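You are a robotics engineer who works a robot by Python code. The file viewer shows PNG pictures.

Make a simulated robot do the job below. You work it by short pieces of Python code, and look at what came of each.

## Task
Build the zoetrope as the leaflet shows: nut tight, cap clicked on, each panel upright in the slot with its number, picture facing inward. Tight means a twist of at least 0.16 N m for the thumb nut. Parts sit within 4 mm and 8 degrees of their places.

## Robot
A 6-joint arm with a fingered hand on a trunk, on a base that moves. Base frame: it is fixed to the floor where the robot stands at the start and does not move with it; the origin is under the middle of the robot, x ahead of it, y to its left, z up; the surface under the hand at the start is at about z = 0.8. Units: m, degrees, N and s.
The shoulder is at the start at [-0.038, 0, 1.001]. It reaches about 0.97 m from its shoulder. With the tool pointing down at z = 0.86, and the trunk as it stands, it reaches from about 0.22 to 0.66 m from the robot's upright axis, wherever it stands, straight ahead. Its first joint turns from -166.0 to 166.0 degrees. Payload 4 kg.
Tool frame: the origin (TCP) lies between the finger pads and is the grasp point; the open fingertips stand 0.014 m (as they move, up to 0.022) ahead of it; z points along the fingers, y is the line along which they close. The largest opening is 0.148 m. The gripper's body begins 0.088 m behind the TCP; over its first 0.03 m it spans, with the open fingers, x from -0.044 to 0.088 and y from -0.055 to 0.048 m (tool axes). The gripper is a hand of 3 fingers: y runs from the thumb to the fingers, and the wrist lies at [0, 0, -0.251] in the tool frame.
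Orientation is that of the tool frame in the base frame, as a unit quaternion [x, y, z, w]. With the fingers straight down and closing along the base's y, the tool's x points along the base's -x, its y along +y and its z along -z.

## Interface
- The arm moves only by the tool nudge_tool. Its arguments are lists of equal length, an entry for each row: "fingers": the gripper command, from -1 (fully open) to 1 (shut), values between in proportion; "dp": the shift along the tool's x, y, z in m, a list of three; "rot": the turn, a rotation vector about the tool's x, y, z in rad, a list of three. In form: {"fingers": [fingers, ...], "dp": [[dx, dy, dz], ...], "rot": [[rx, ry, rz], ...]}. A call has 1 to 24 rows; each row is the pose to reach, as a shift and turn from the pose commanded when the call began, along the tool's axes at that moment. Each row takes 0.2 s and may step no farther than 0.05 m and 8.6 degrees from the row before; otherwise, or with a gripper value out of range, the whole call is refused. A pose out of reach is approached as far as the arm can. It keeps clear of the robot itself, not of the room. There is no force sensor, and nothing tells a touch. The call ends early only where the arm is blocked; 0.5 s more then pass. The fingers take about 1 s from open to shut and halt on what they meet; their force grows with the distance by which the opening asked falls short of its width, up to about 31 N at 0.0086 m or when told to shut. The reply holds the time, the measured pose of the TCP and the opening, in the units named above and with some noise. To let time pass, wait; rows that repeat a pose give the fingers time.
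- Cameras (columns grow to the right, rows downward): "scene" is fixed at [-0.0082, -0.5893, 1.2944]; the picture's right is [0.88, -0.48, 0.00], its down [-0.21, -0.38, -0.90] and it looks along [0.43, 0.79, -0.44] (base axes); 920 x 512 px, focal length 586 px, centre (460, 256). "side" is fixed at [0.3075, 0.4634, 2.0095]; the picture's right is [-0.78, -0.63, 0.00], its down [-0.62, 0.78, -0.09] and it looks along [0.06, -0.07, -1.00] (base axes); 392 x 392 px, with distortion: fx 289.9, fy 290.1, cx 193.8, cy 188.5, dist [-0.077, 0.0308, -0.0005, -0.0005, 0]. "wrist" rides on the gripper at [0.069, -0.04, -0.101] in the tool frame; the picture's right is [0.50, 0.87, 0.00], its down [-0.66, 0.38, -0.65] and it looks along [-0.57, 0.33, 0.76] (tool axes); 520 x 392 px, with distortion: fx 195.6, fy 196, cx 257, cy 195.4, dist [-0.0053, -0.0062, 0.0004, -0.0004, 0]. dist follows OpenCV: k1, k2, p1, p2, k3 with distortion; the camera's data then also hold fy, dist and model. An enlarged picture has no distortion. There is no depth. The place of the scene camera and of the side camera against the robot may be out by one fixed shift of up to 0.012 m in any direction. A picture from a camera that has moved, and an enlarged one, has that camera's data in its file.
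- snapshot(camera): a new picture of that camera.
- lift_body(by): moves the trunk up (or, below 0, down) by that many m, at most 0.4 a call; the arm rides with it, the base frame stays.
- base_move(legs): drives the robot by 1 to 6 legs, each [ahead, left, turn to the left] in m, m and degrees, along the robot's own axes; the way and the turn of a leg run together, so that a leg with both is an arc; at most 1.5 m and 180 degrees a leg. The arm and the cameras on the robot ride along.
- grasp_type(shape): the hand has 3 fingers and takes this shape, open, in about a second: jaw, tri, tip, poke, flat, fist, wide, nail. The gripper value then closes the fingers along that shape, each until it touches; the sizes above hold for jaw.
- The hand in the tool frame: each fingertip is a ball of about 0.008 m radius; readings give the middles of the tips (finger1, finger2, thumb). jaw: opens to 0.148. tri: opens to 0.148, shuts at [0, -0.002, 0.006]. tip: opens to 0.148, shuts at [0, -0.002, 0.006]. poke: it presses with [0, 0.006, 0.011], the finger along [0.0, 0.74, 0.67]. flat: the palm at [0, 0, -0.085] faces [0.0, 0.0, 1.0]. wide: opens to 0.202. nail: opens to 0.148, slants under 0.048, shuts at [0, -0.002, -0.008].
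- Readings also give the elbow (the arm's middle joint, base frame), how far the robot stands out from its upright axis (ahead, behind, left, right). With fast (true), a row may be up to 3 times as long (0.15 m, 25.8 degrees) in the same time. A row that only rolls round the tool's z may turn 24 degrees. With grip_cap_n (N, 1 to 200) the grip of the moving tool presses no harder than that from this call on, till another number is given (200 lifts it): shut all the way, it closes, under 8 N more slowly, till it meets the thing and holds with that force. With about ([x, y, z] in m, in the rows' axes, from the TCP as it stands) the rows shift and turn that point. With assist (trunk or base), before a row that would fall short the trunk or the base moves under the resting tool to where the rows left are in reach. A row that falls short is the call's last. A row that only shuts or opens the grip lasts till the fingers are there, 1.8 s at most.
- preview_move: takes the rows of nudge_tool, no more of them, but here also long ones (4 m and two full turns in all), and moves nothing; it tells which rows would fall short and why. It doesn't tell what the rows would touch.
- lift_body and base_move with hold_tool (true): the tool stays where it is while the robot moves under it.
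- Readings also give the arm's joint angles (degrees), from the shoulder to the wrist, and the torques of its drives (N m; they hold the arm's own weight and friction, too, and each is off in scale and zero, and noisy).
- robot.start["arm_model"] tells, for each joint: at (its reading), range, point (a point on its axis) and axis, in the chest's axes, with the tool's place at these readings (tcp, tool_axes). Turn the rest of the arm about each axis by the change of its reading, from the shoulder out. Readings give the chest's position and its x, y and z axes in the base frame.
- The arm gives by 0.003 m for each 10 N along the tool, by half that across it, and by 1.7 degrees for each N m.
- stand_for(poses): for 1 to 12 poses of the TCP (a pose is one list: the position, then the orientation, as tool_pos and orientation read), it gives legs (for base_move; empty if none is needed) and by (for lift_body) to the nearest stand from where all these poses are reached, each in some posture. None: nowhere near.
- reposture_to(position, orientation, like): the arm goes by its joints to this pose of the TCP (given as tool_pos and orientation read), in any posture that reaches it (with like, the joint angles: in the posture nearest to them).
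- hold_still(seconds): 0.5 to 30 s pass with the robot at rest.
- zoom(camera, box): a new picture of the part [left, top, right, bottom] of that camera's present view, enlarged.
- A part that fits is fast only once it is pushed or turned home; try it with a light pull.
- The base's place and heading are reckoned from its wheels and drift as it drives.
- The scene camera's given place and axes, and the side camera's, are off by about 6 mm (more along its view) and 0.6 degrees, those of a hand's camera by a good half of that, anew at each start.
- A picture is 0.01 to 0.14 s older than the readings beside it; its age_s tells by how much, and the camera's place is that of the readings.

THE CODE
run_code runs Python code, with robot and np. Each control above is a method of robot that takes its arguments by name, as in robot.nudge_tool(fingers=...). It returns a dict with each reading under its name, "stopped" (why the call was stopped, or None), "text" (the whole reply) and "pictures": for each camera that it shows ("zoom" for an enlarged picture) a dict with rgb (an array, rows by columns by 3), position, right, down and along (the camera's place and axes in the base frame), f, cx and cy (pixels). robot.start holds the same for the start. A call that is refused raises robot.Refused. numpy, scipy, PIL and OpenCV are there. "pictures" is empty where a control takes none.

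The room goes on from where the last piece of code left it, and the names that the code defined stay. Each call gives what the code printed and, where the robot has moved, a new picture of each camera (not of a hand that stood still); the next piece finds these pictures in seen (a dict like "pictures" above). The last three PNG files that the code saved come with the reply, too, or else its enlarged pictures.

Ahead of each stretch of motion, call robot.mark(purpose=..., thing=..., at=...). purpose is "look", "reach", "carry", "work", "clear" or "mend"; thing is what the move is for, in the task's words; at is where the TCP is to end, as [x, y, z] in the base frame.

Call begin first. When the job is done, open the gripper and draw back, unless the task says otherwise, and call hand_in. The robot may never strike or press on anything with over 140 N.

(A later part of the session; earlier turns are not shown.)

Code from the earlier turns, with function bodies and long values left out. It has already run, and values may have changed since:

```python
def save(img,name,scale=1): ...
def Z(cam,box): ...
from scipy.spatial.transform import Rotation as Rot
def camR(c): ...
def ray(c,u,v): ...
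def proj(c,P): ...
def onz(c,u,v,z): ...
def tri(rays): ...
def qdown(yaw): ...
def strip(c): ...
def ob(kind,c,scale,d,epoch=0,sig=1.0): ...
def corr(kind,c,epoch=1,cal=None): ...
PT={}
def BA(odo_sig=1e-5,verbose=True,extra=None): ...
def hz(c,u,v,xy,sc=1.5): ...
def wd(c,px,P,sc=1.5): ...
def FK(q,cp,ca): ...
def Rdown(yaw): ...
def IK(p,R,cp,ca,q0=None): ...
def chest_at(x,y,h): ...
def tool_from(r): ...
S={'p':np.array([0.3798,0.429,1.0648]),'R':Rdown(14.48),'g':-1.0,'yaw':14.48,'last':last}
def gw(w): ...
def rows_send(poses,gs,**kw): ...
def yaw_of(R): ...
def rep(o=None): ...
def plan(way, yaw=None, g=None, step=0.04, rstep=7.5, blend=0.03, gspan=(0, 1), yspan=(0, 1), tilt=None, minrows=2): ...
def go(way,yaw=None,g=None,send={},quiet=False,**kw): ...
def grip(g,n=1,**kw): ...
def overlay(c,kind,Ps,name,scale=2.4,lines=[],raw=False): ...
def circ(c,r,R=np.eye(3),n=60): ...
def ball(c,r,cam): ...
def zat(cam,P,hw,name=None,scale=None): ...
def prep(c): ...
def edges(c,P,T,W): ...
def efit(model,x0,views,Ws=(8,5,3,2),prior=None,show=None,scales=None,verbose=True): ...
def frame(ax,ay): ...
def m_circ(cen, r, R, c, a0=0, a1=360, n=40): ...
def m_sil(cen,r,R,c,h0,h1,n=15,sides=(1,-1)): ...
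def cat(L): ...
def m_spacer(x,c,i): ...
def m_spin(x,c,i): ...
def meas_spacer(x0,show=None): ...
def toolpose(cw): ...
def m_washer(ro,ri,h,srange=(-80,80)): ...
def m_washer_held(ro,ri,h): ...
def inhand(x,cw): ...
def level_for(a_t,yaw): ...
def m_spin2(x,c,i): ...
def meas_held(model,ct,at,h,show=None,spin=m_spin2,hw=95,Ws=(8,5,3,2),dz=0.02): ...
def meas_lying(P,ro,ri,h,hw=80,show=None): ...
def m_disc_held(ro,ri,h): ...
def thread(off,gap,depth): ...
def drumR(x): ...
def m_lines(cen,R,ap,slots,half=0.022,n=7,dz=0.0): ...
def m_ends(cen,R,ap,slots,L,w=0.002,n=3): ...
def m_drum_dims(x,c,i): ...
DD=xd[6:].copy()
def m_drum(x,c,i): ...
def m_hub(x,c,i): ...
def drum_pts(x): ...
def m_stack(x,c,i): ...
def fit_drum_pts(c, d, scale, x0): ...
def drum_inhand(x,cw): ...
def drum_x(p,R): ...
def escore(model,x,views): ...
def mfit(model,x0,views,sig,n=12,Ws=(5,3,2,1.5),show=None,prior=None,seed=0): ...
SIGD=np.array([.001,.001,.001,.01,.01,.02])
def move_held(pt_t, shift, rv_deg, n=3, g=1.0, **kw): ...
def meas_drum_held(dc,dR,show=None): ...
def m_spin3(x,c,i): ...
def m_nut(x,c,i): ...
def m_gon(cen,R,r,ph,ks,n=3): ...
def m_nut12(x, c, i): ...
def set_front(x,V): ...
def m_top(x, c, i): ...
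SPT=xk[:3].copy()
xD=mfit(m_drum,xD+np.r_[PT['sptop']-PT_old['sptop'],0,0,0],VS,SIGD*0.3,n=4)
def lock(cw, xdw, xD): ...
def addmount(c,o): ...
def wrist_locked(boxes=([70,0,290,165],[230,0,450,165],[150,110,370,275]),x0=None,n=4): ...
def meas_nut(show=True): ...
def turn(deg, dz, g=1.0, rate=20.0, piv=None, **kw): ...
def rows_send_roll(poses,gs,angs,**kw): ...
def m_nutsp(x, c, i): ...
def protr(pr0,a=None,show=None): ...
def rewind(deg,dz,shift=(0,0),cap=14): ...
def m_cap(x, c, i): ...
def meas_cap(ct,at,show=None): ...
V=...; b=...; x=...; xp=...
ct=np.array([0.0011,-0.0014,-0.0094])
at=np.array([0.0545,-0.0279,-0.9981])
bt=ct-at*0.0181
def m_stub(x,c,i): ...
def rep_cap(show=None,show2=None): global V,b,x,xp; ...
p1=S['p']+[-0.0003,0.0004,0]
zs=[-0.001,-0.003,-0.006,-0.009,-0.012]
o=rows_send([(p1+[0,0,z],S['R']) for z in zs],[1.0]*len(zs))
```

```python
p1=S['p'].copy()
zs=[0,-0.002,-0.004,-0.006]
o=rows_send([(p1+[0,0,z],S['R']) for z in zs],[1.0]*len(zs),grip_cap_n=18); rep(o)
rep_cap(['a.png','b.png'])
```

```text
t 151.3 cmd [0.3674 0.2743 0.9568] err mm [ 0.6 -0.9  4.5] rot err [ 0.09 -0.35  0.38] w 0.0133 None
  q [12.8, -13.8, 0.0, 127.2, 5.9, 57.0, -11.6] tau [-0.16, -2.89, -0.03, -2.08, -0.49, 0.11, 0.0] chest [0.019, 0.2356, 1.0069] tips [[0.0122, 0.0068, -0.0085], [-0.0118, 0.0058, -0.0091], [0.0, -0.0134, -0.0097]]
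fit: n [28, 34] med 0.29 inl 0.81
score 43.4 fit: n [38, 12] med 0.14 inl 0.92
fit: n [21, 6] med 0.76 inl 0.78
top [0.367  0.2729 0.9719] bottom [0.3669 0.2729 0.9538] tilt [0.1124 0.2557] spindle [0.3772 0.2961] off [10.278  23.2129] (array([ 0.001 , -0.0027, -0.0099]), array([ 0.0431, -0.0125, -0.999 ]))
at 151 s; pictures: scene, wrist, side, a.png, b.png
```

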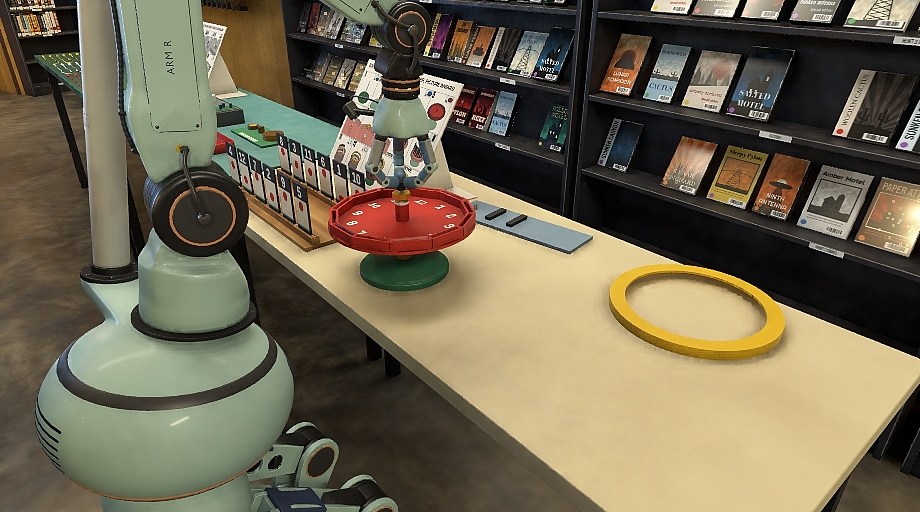

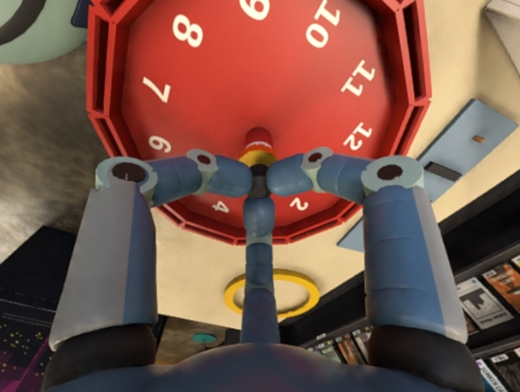

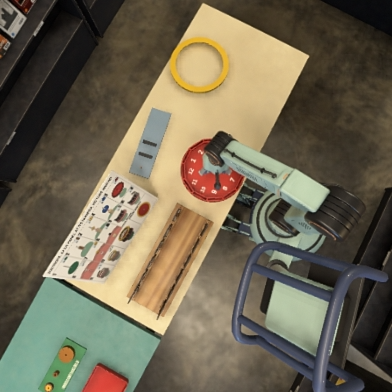

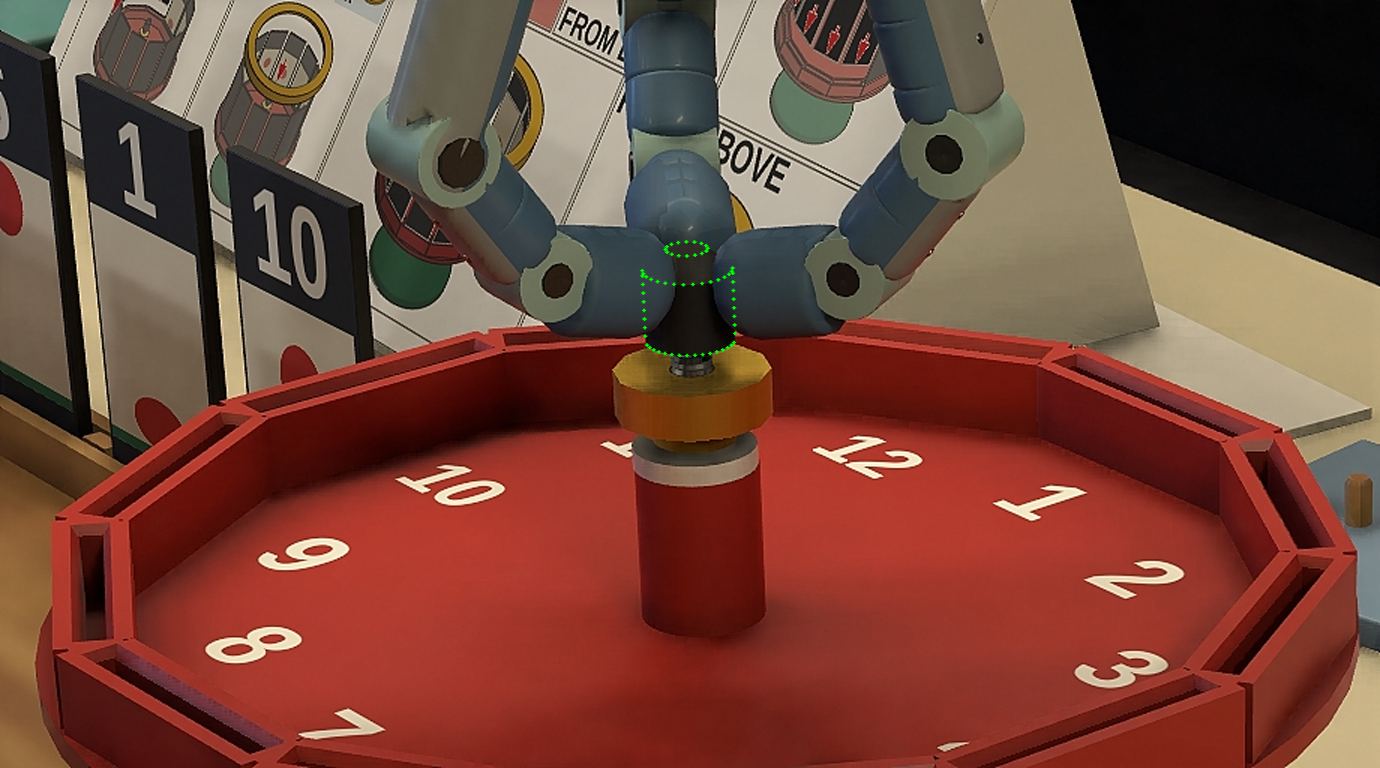

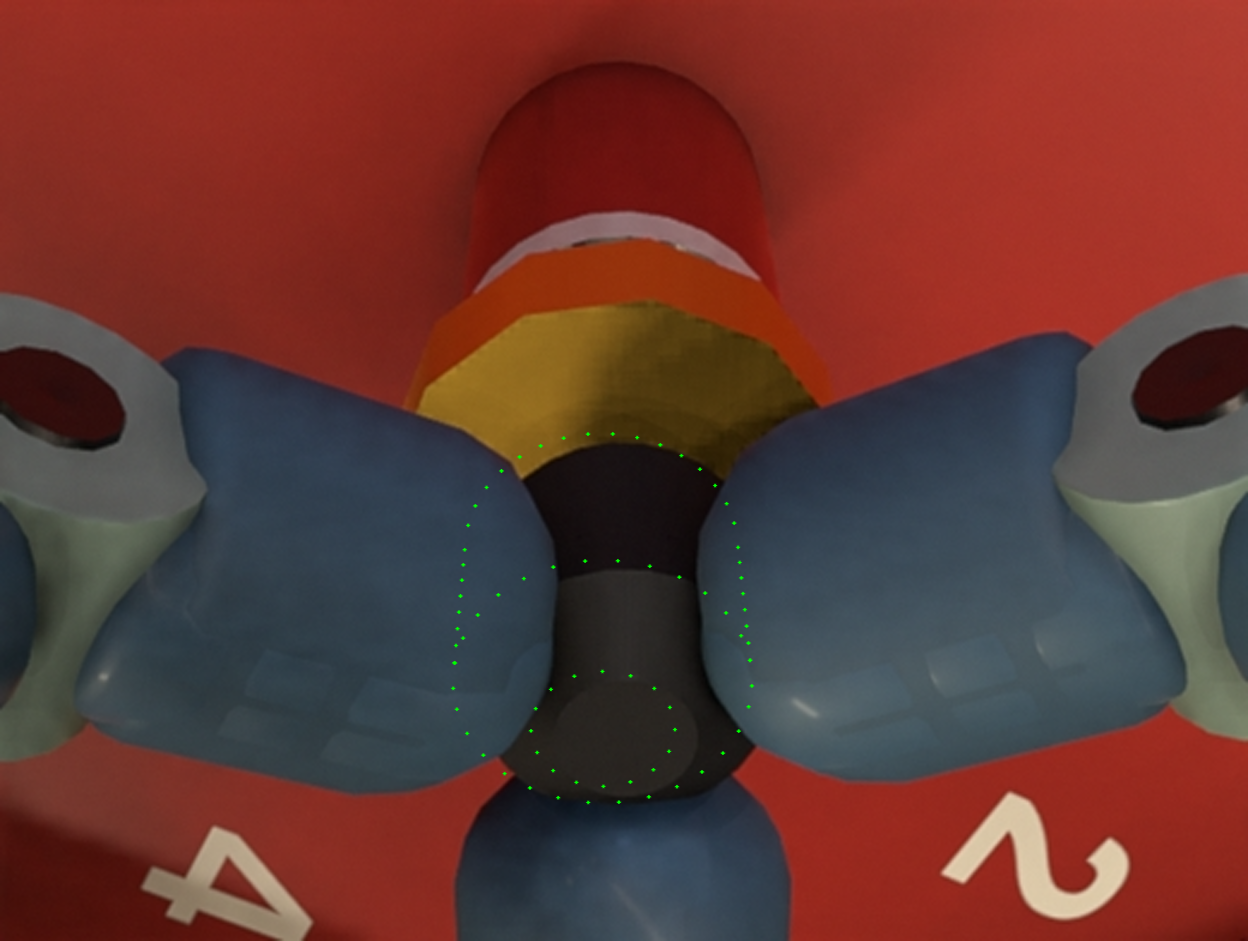

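```python
def cap_z(z0,show=None):
    cs=corr('scene',zat('scene',np.array([0.3675,0.2742,0.955]),77))
    d=np.array([0.92,-0.39,0])
    def mm(y,c,i): return m_cap(np.r_[np.array([0.3675,0.2742,y[0]])+d*y[1],0,0],c,0)
    y=mfit(mm,np.array([z0,0]),[cs],np.array([0.001,0.0005]),n=10,show=[show] if show else None); print('cap top z',y,'bottom',y[0]-0.0181); return y
cap_z(0.9715)
p1=S['p'].copy()
zs=[-0.002,-0.004]
o=rows_send([(p1+[0,0,z],S['R']) for z in zs],[1.0]*len(zs),grip_cap_n=25); rep(o)
cap_z(0.9705,'a.png'); _=zat('wrist',np.array([0.3675,0.2742,0.955]),60,'b.png')
```

```text
score 34.0 fit: n [38] med 0.14 inl 0.97
cap top z [0.9713 0.    ] bottom 0.9532429828470851
t 152.0 cmd [0.3674 0.2743 0.9528] err mm [ 0.6 -1.7  9.1] rot err [ 0.01 -0.44  0.22] w 0.0144 None
  q [12.7, -13.7, 0.0, 127.3, 6.0, 56.8, -11.6] tau [0.93, -1.25, -0.13, 0.42, -0.72, -0.14, -0.05] chest [0.019, 0.2354, 1.006] tips [[0.0128, 0.0073, -0.0102], [-0.0118, 0.0075, -0.0095], [0.0, -0.0134, -0.0097]]
score 34.1 fit: n [38] med 0.12 inl 0.97
cap top z [0.9713 0.0001] bottom 0.9532323781036383
at 152 s; pictures: scene, wrist, side, a.png, b.png
```

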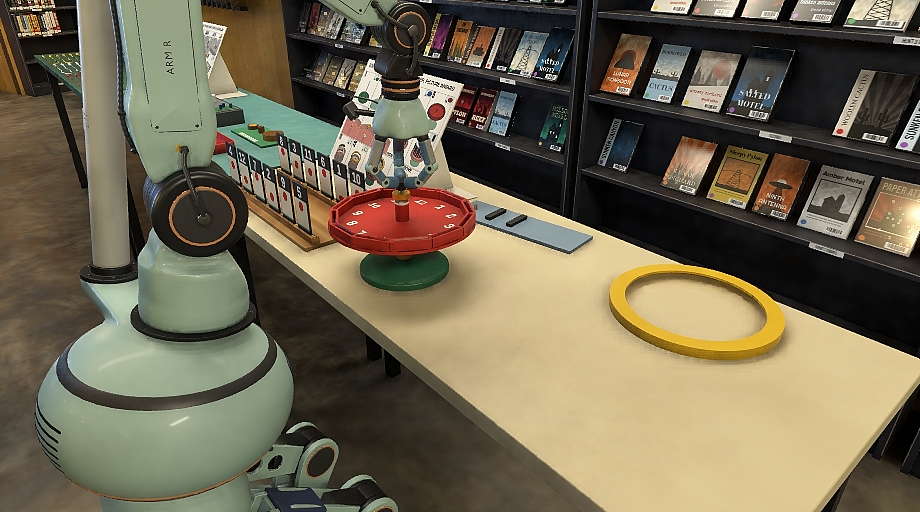

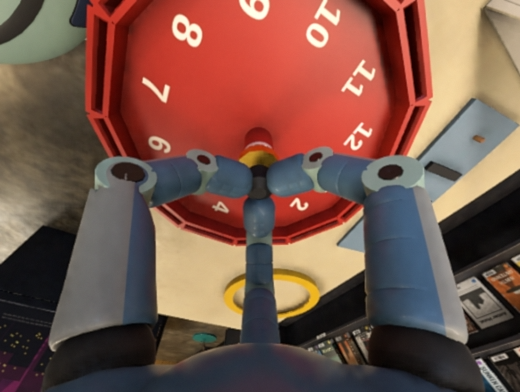

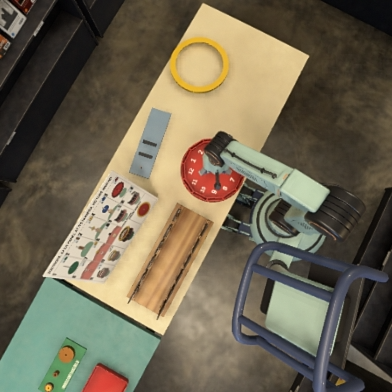

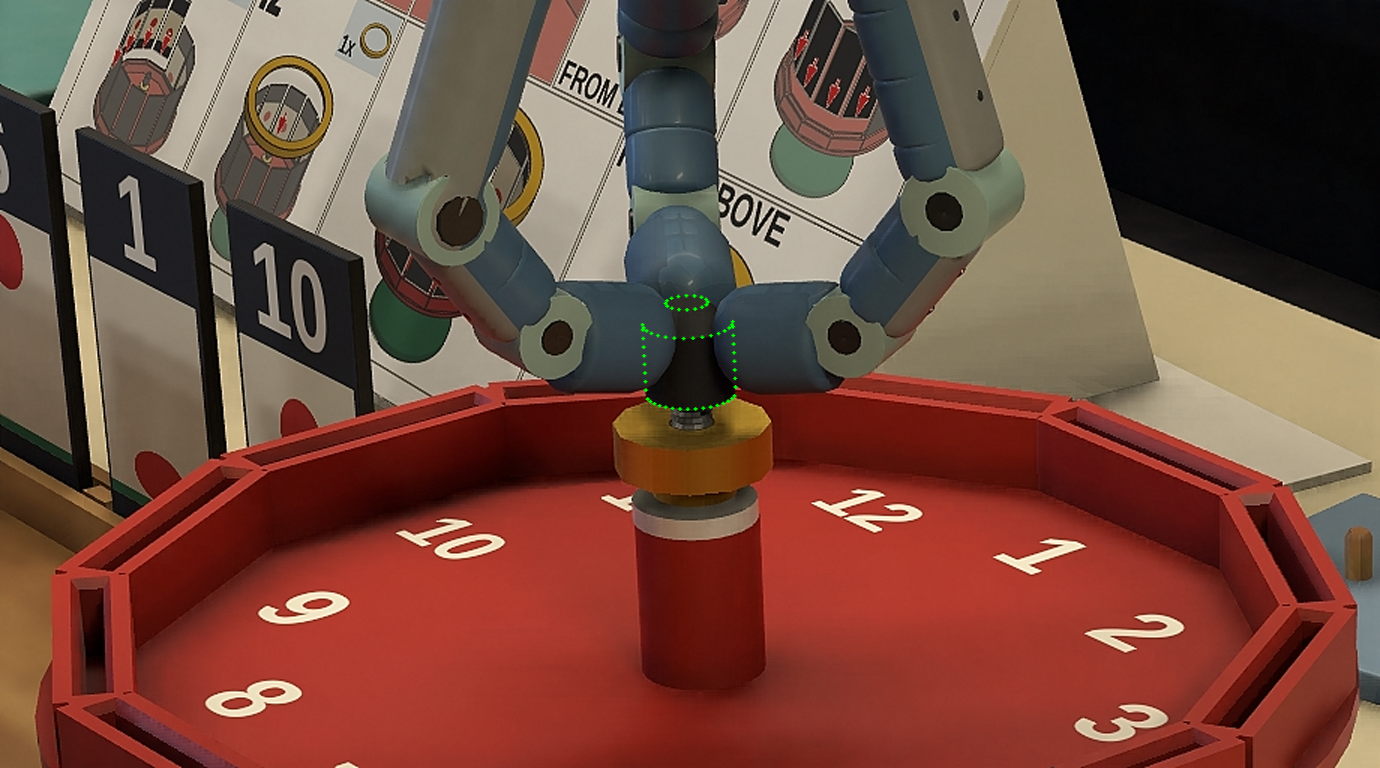

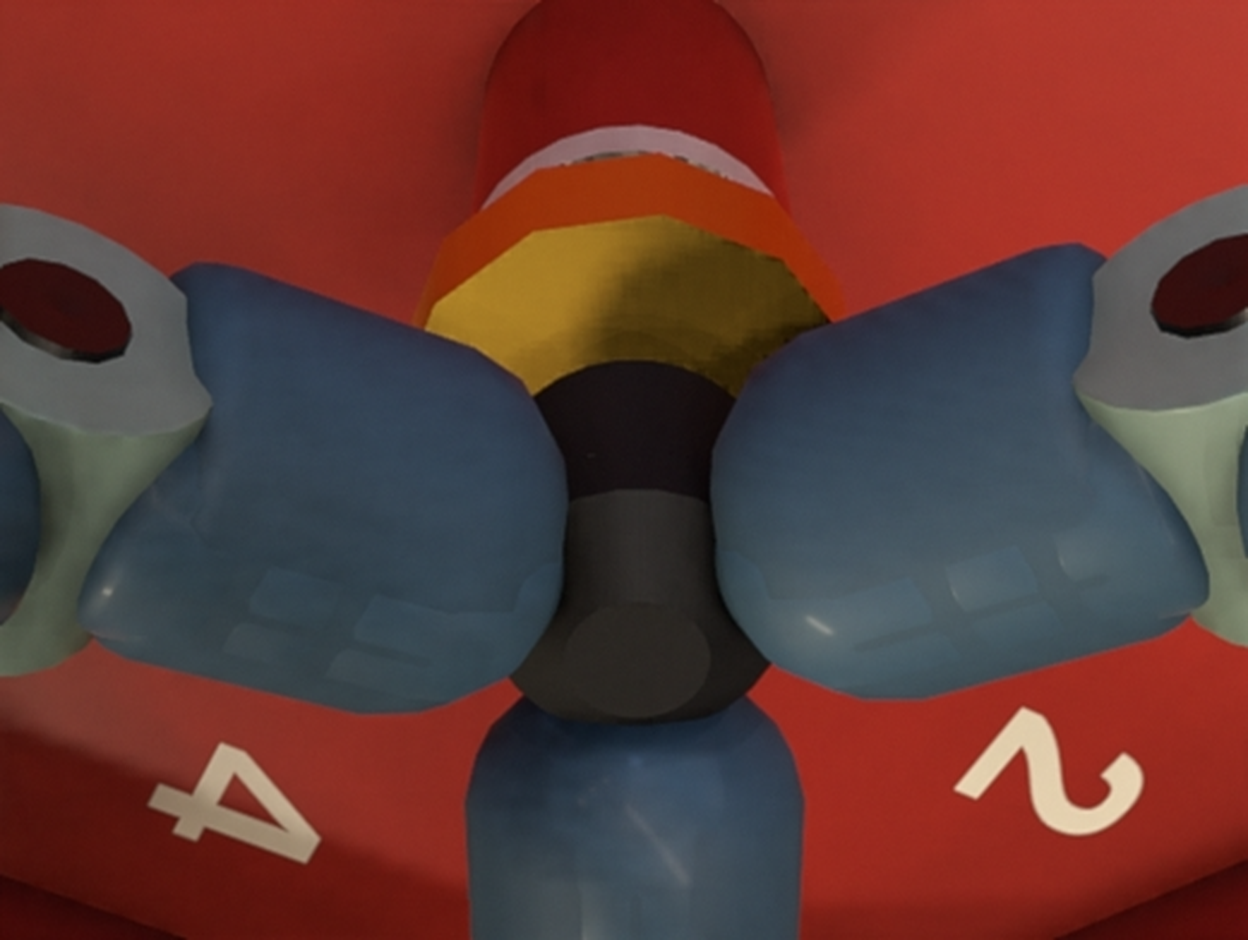

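```python
p1=S['p'].copy()
o=rows_send([(np.r_[p1[:2],z],S['R']) for z in (0.958,0.9615,0.9637)],[1.0]*3,grip_cap_n=12); rep(o)
cap_z(0.9715,'a.png')
```

```text
t 153.1 cmd [0.3674 0.2743 0.9637] err mm [-0.5 -0.9 -1.8] rot err [-0.01 -0.12  0.3 ] w 0.0127 None
  q [12.8, -13.8, 0.0, 127.1, 5.9, 57.3, -11.6] tau [0.95, -8.81, -0.26, -7.23, -0.43, 0.43, -0.02] chest [0.0194, 0.2351, 1.0063] tips [[0.0117, 0.007, -0.0087], [-0.0111, 0.006, -0.0078], [-0.0003, -0.0143, -0.0085]]
score 33.7 fit: n [37] med 0.13 inl 1.0
cap top z [0.9714 0.0001] bottom 0.9532565672768261
at 153 s; pictures: scene, wrist, side, a.png
```

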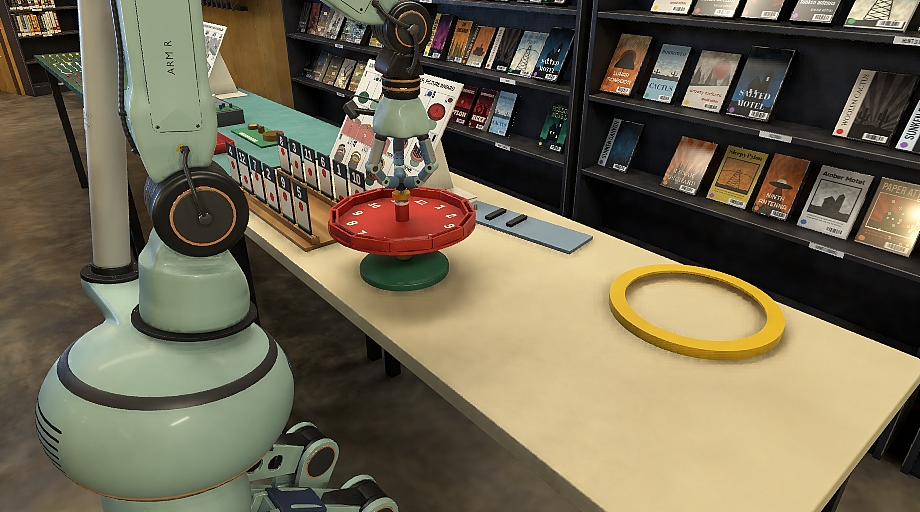

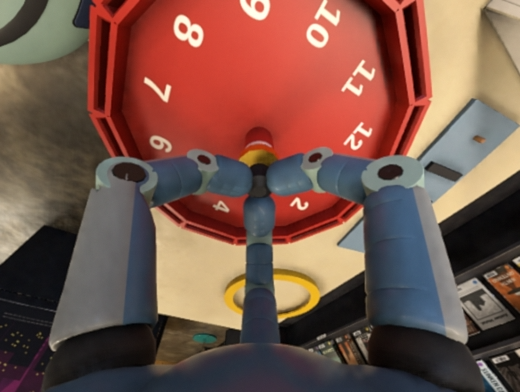

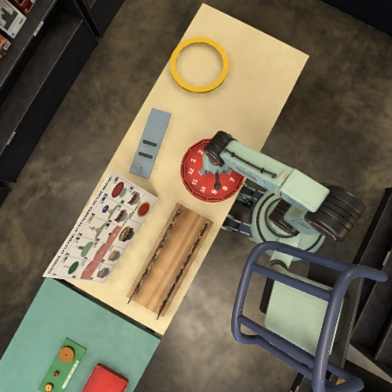

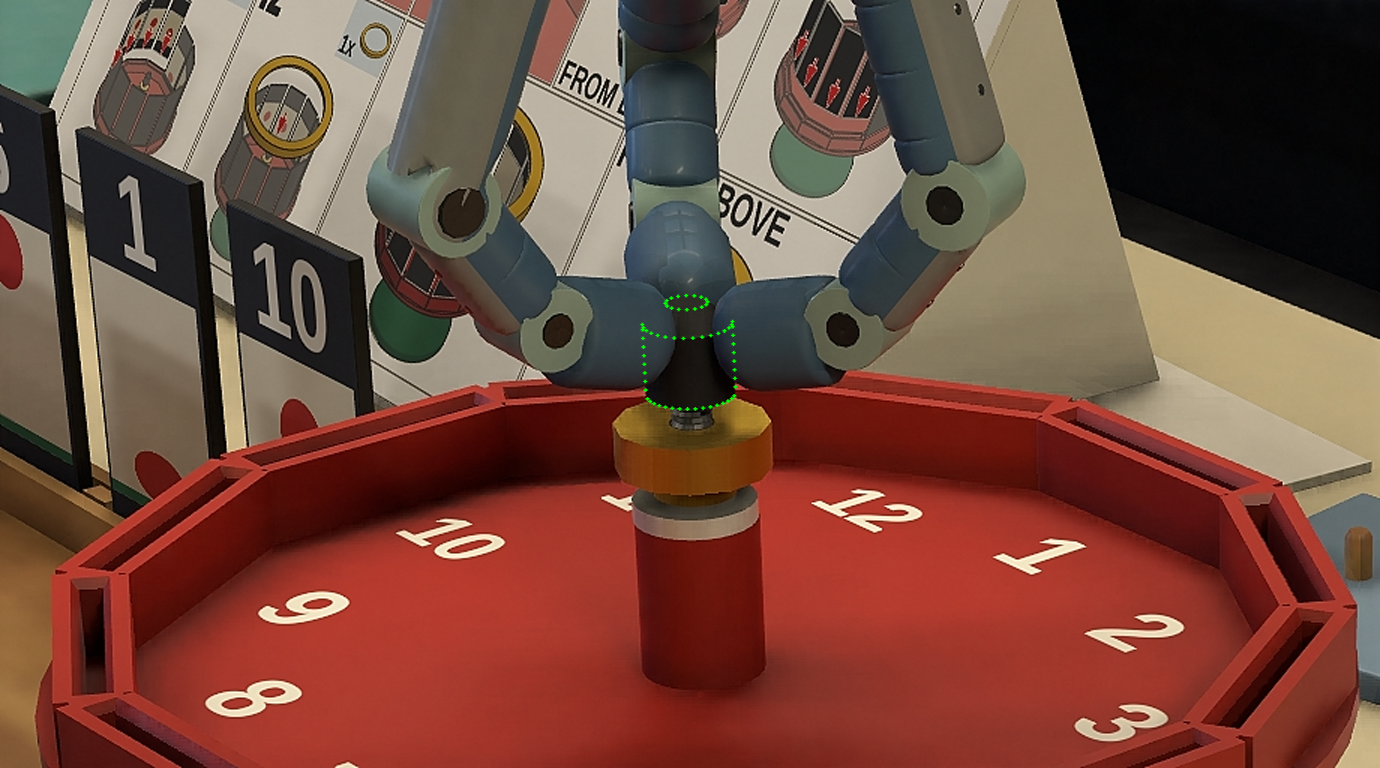

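```python
print({k:v for k,v in PT.items() if k[0]=='p'})
csA=corr('scene',zat('scene',np.array([0.32,0.55,0.87]),77,'a.png'))
csB=corr('scene',zat('scene',np.array([0.24,0.72,0.88]),77,'b.png'))
cdA=corr('side',zat('side',np.array([0.28,0.65,0.9]),65,'c.png'))
print(DD,SIGD,xD)
```

```text
{'pin': array([0.6162, 0.4395, 0.8182]), 'p10a': array([0.3727, 0.4737, 0.9185]), 'p10b': array([0.3764, 0.4742, 0.9186]), 'p10c': array([0.3634, 0.5256, 0.9185]), 'p1a': array([0.3603, 0.5421, 0.9185]), 'p1b': array([0.3637, 0.5427, 0.9186]), 'p1c': array([0.3508, 0.5942, 0.9185]), 'p5a': array([0.2498, 0.4512, 0.9185]), 'p5b': array([0.2534, 0.4517, 0.9185]), 'p5c': array([0.2403, 0.5035, 0.9185]), 'p6a': array([0.3475, 0.6106, 0.9185]), 'p6b': array([0.3509, 0.6112, 0.9185]), 'p9a': array([0.2375, 0.5195, 0.9185]), 'p9b': array([0.2409, 0.5205, 0.9185])}
[0.1078 0.1115 0.1189 0.1225 0.015  0.0287] [0.001 0.001 0.001 0.01  0.01  0.02 ] [ 0.3677  0.2742  0.9131 -0.      0.0006  0.2072]
at 153 s; pictures: a.png, b.png, c.png
```

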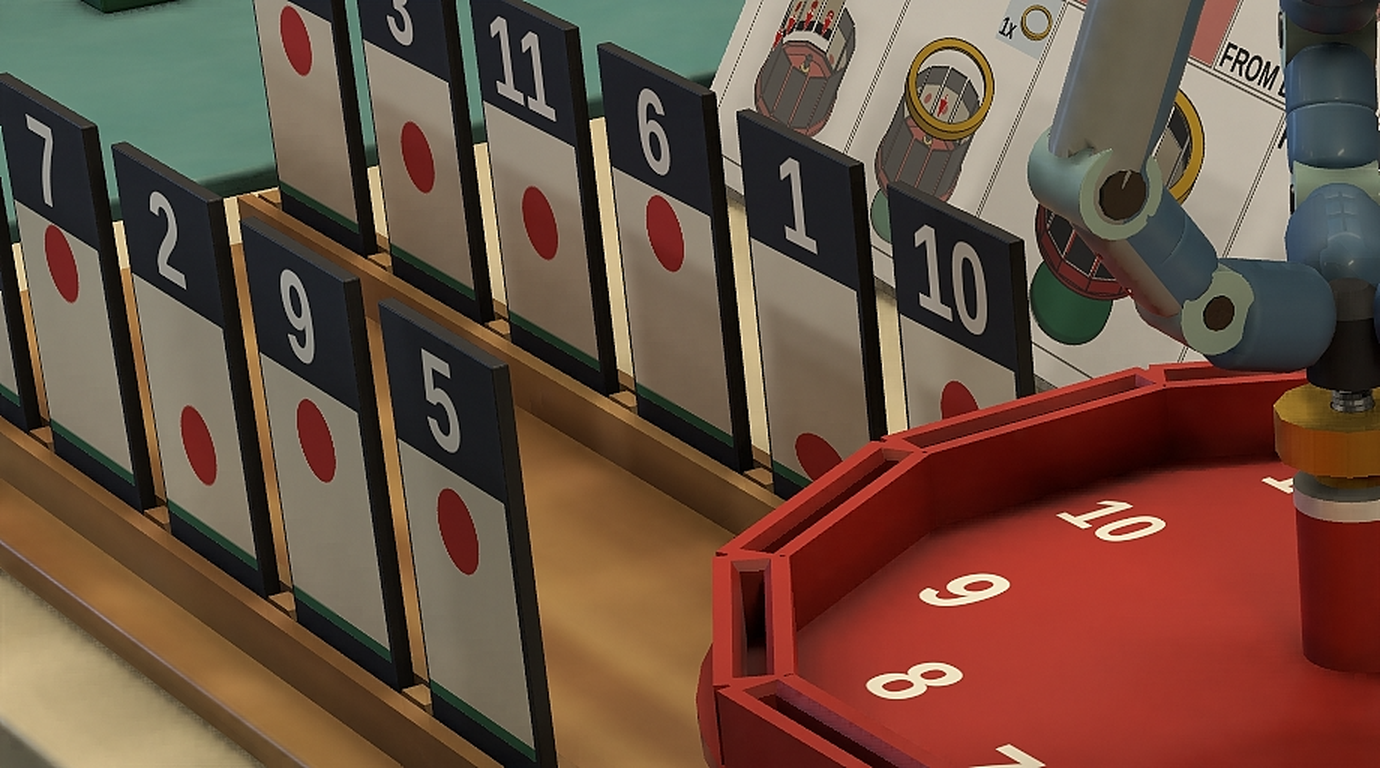

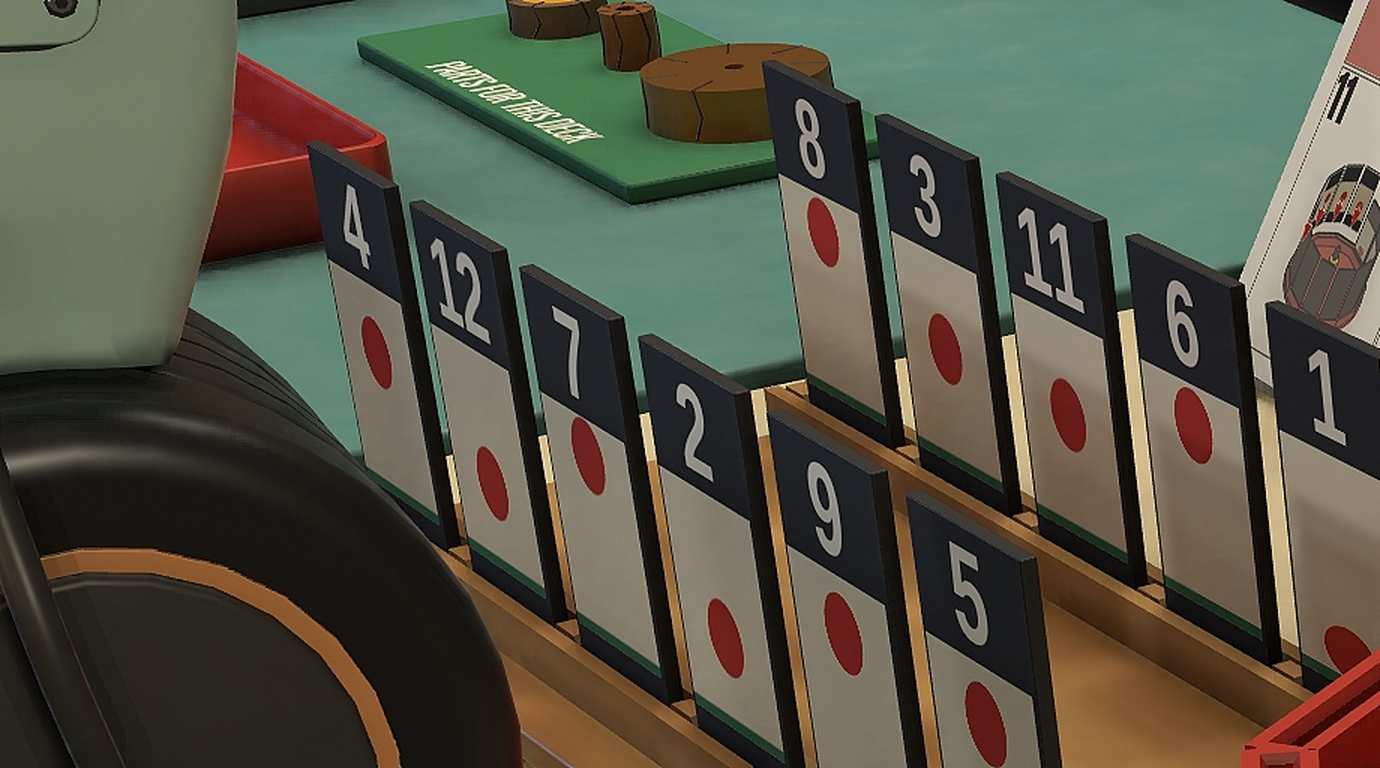

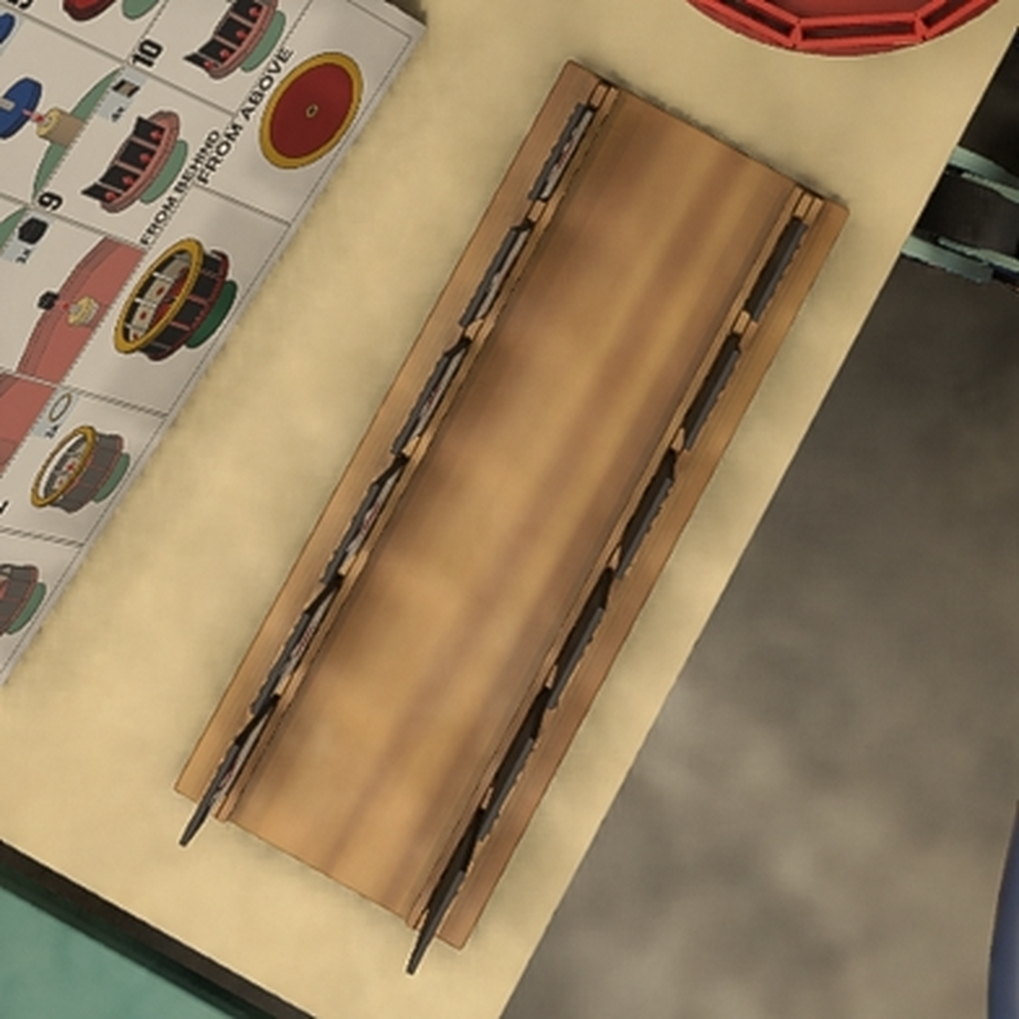

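```python
PD=dict(W=0.053,T=0.0036,H=0.112,b1=0.032,g1=0.092,g2=0.096)
def panR(x):   # columns: n (picture normal), t (width), up ; x[3]=azimuth of n, x[4]=lean about t, x[5]=lean about n
    return Rot.from_euler('z',x[3]).as_matrix()@Rot.from_rotvec([x[5],x[4],0]).as_matrix()
def seg(a,b,n,m=0.08):
    a=np.array(a,float);b=np.array(b,float); s=np.linspace(m,1-m,n)[:,None]; d=(b-a)/np.linalg.norm(b-a)
    return a+s*(b-a),np.tile(d,(n,1))
def pan_edges(x,c,pd=None,h0=0.0,h1=None,top=True,bottom=False,bands=('b1',),nv=12,nh=8):
    pd=pd or PD; W,T,H=pd['W']/2,pd['T']/2,pd['H']; R=panR(x); cl=R.T@(c['position']-x[:3]); h1=H if h1 is None else h1
    sn=1 if cl[0]>0 else -1; st=1 if cl[1]>0 else -1; L=[]
    face=abs(cl[0])>T; side=abs(cl[1])>W
    if top:
        L+=[seg([-sn*T,-W,0],[-sn*T,W,0],nh),seg([sn*T,-W,0],[sn*T,W,0],nh),seg([-T,W,0],[T,W,0],2,0.3),seg([-T,-W,0],[T,-W,0],2,0.3)]
    if nv:
        L+=[seg([sn*T,-st*W,-h0],[sn*T,-st*W,-h1],nv,0.03),seg([sn*T,st*W,-h0],[sn*T,st*W,-h1],nv,0.03)]
        if side: L+=[seg([-sn*T,st*W,-h0],[-sn*T,st*W,-h1],nv,0.03)]
    if sn>0 and abs(cl[0])>0.02:
        for k in bands: L.append(seg([T,-W,-pd[k]],[T,W,-pd[k]],nh))
    if bottom: L.append(seg([sn*T,-W,-H],[sn*T,W,-H],nh))
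    P,Tn=cat(L); return x[:3]+P@R.T,Tn@R.T
RACK={5:(0,0),9:(0,1),2:(0,2),7:(0,3),12:(0,4),4:(0,5),10:(1,0),1:(1,1),6:(1,2),11:(1,3),3:(1,4),8:(1,5)}
def rack_x(y,n):
    r,k=RACK[n]; a=y[3]; nn=np.array([np.cos(a),np.sin(a),0]); t=np.array([np.sin(a),-np.cos(a),0])
    return np.r_[y[:3]+t*k*y[4]-nn*r*y[5],a,0,0]
def m_rack(y,c,i):
    pd=dict(PD,W=y[6],T=y[7],b1=y[8])
    return cat([pan_edges(rack_x(y,n),c,pd,h1=0.03 if n in(10,) else 0.07,nv=0 if i==2 else 8) for n in RACK])
y0=np.r_[0.2468,0.4776,0.9185,np.radians(190.4),0.0697,0.1249,0.053,0.0036,0.032]
yR=efit(m_rack,y0,[csA,csB,cdA],Ws=(8,5,3,2,1.5),show=['a.png','b.png','c.png']); print(yR,np.degrees(yR[3]))
```

```text
fit: n [414, 506, 246] med 0.21 inl 0.96
[0.2476 0.4814 0.9171 3.3238 0.0702 0.1257 0.0535 0.004  0.031 ] 190.43901496280967
at 153 s; pictures: a.png, b.png, c.png
```

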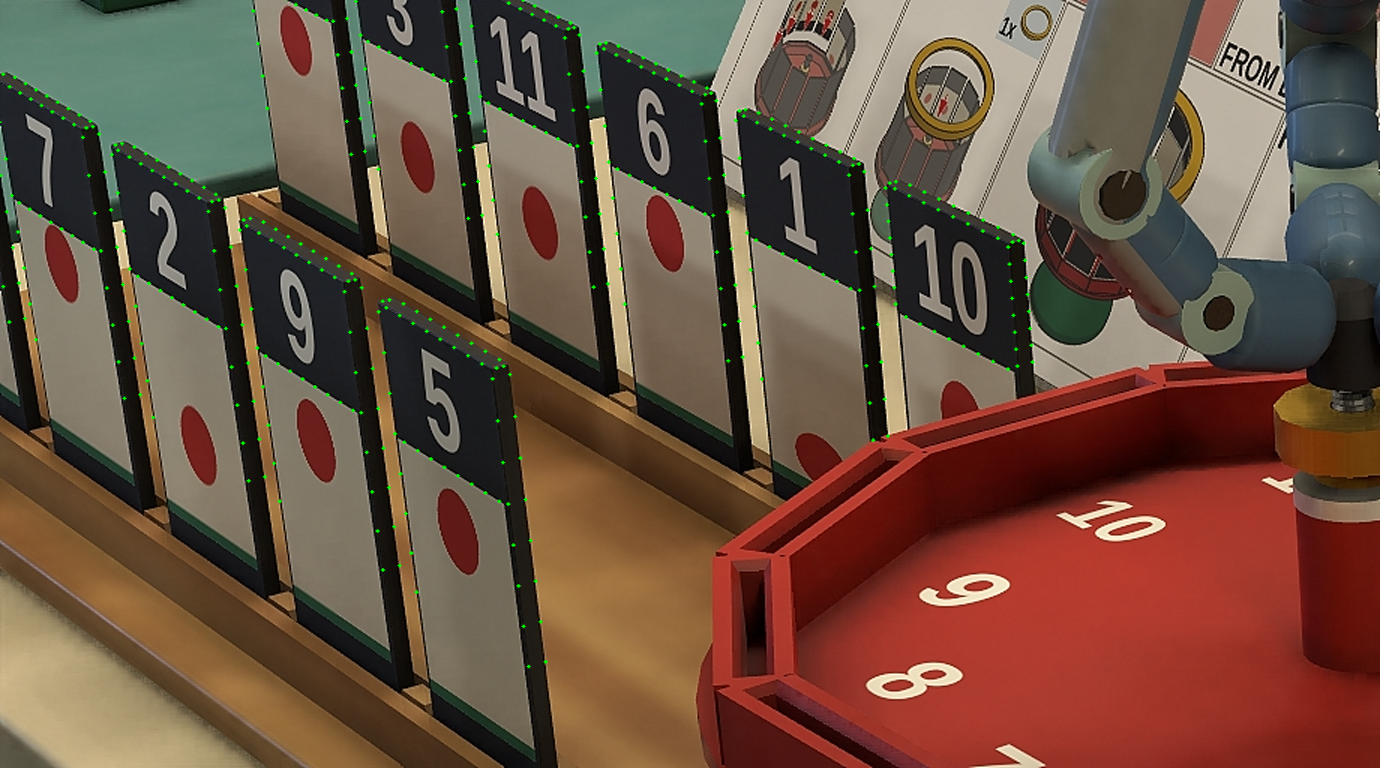

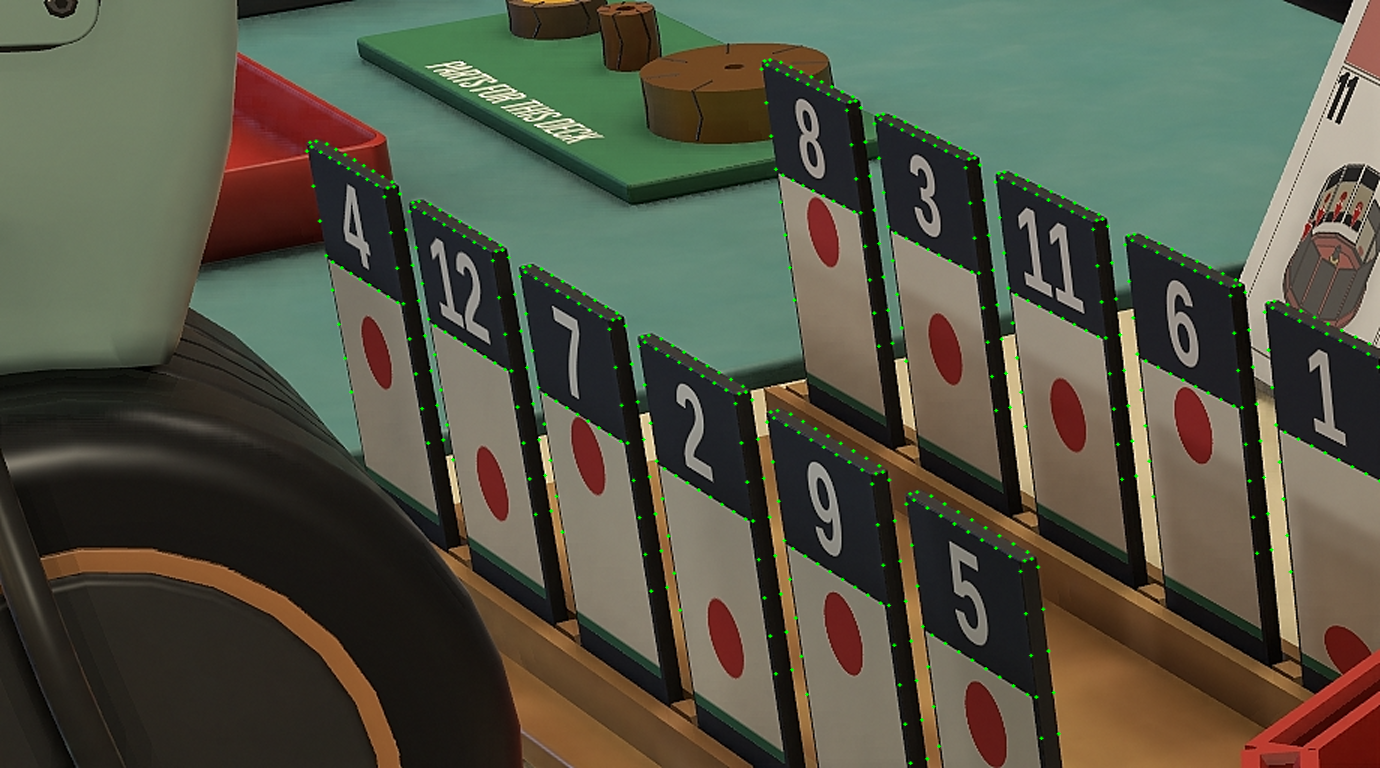

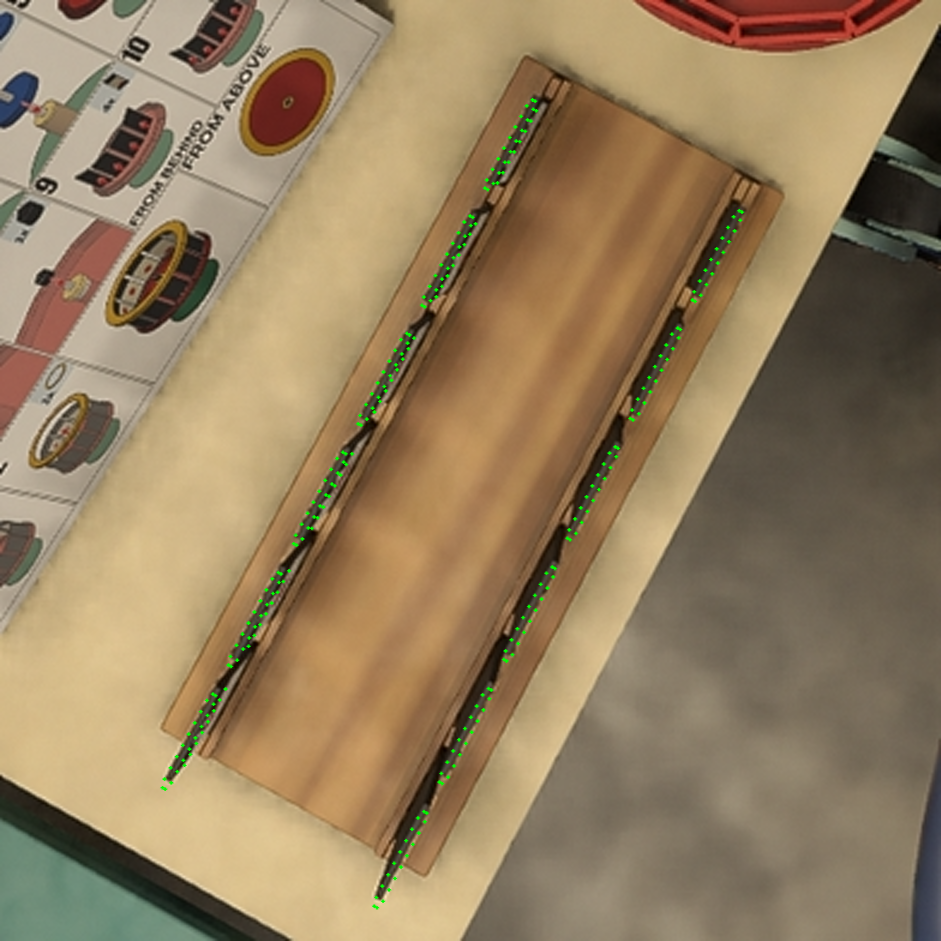

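```python
robot.mark(purpose='clear',thing='cap',at=[float(v) for v in S['p']])
o=robot.grasp_type(shape='jaw'); S['g']=-1.0; print(o['text'])
x1=rack_x(yR,1); print(x1)
def pick_pose(xp,opt='A',depth=0.011):
    az=np.degrees(xp[3]); yaw=az-270 if opt=='A' else az-90
    R=Rdown(yaw); p=xp[:3]-R@np.array([0,-0.0033,0])+[0,0,0.006-depth]
    return p,yaw
pp,yw=pick_pose(x1); print(pp,yw)
robot.mark(purpose='reach',thing='panel 1',at=[float(v) for v in pp])
hov=pp+[-0.001,-0.002,0.035]
o=go([(S['p'][0],S['p'][1],1.005),(hov[0],hov[1]-0.02,0.99),hov],yaw=yw,g=gw(0.032),tilt=[0,0,0],blend=[0.03,0.05],gspan=(0.25,0.9))
cw=corr('wrist',zat('wrist',x1[:3]-[0,0,0.04],90,'a.png')); cs=corr('scene',zat('scene',x1[:3]-[0,0,0.0],77,'b.png'))
```

```text
t: 154.0
tool_pos: [0.3665, 0.2735, 0.9644]
orientation: [0.64, 0.768, 0.006, -0.025]
width: 0.144
shape: jaw
fingertips: [[0.0673, 0.0392, 0.0074], [-0.0649, 0.0363, 0.0085], [0.0004, -0.0788, 0.0072]]
joint angles: [12.9, -13.9, 0.0, 127.0, 5.9, 57.7, -11.7]
joint torques: [-0.16, -7.81, 0.0, -6.96, 0.04, 0.13, -0.01]
elbow: [0.0664, 0.2583, 1.3789]
trunk travel left (down, up): [-0.15, 0.167]
robot x, y, heading: [0.0856, 0.2495, 14.4]
stands out: [0.336, 0.316, 0.336, 0.26]
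chest position: [0.0191, 0.2349, 1.0063]
chest axes: [[0.9494, 0.2453, -0.196], [-0.2501, 0.9682, 0.0], [0.1898, 0.049, 0.9806]]
[0.3585 0.5732 0.9171 3.3238 0.     0.    ]
[0.3617 0.5738 0.9121] -79.56098503719033
t 156.5 cmd [0.3607 0.5718 0.9471] err mm [-1.2 -2.   0.7] rot err [ 0.01 -0.16  0.11] w 0.037 None
  q [-35.4, 6.5, 0.0, 106.5, -7.8, 57.9, 42.9] tau [-0.87, -14.51, 0.07, -6.41, 0.08, -0.08, -0.09] chest [0.0191, 0.2348, 1.0063] tips [[0.022, 0.0123, 0.0065], [-0.0221, 0.0131, 0.0058], [-0.0002, -0.0297, 0.0058]]
at 156 s; pictures: scene, wrist, side, a.png, b.png
```

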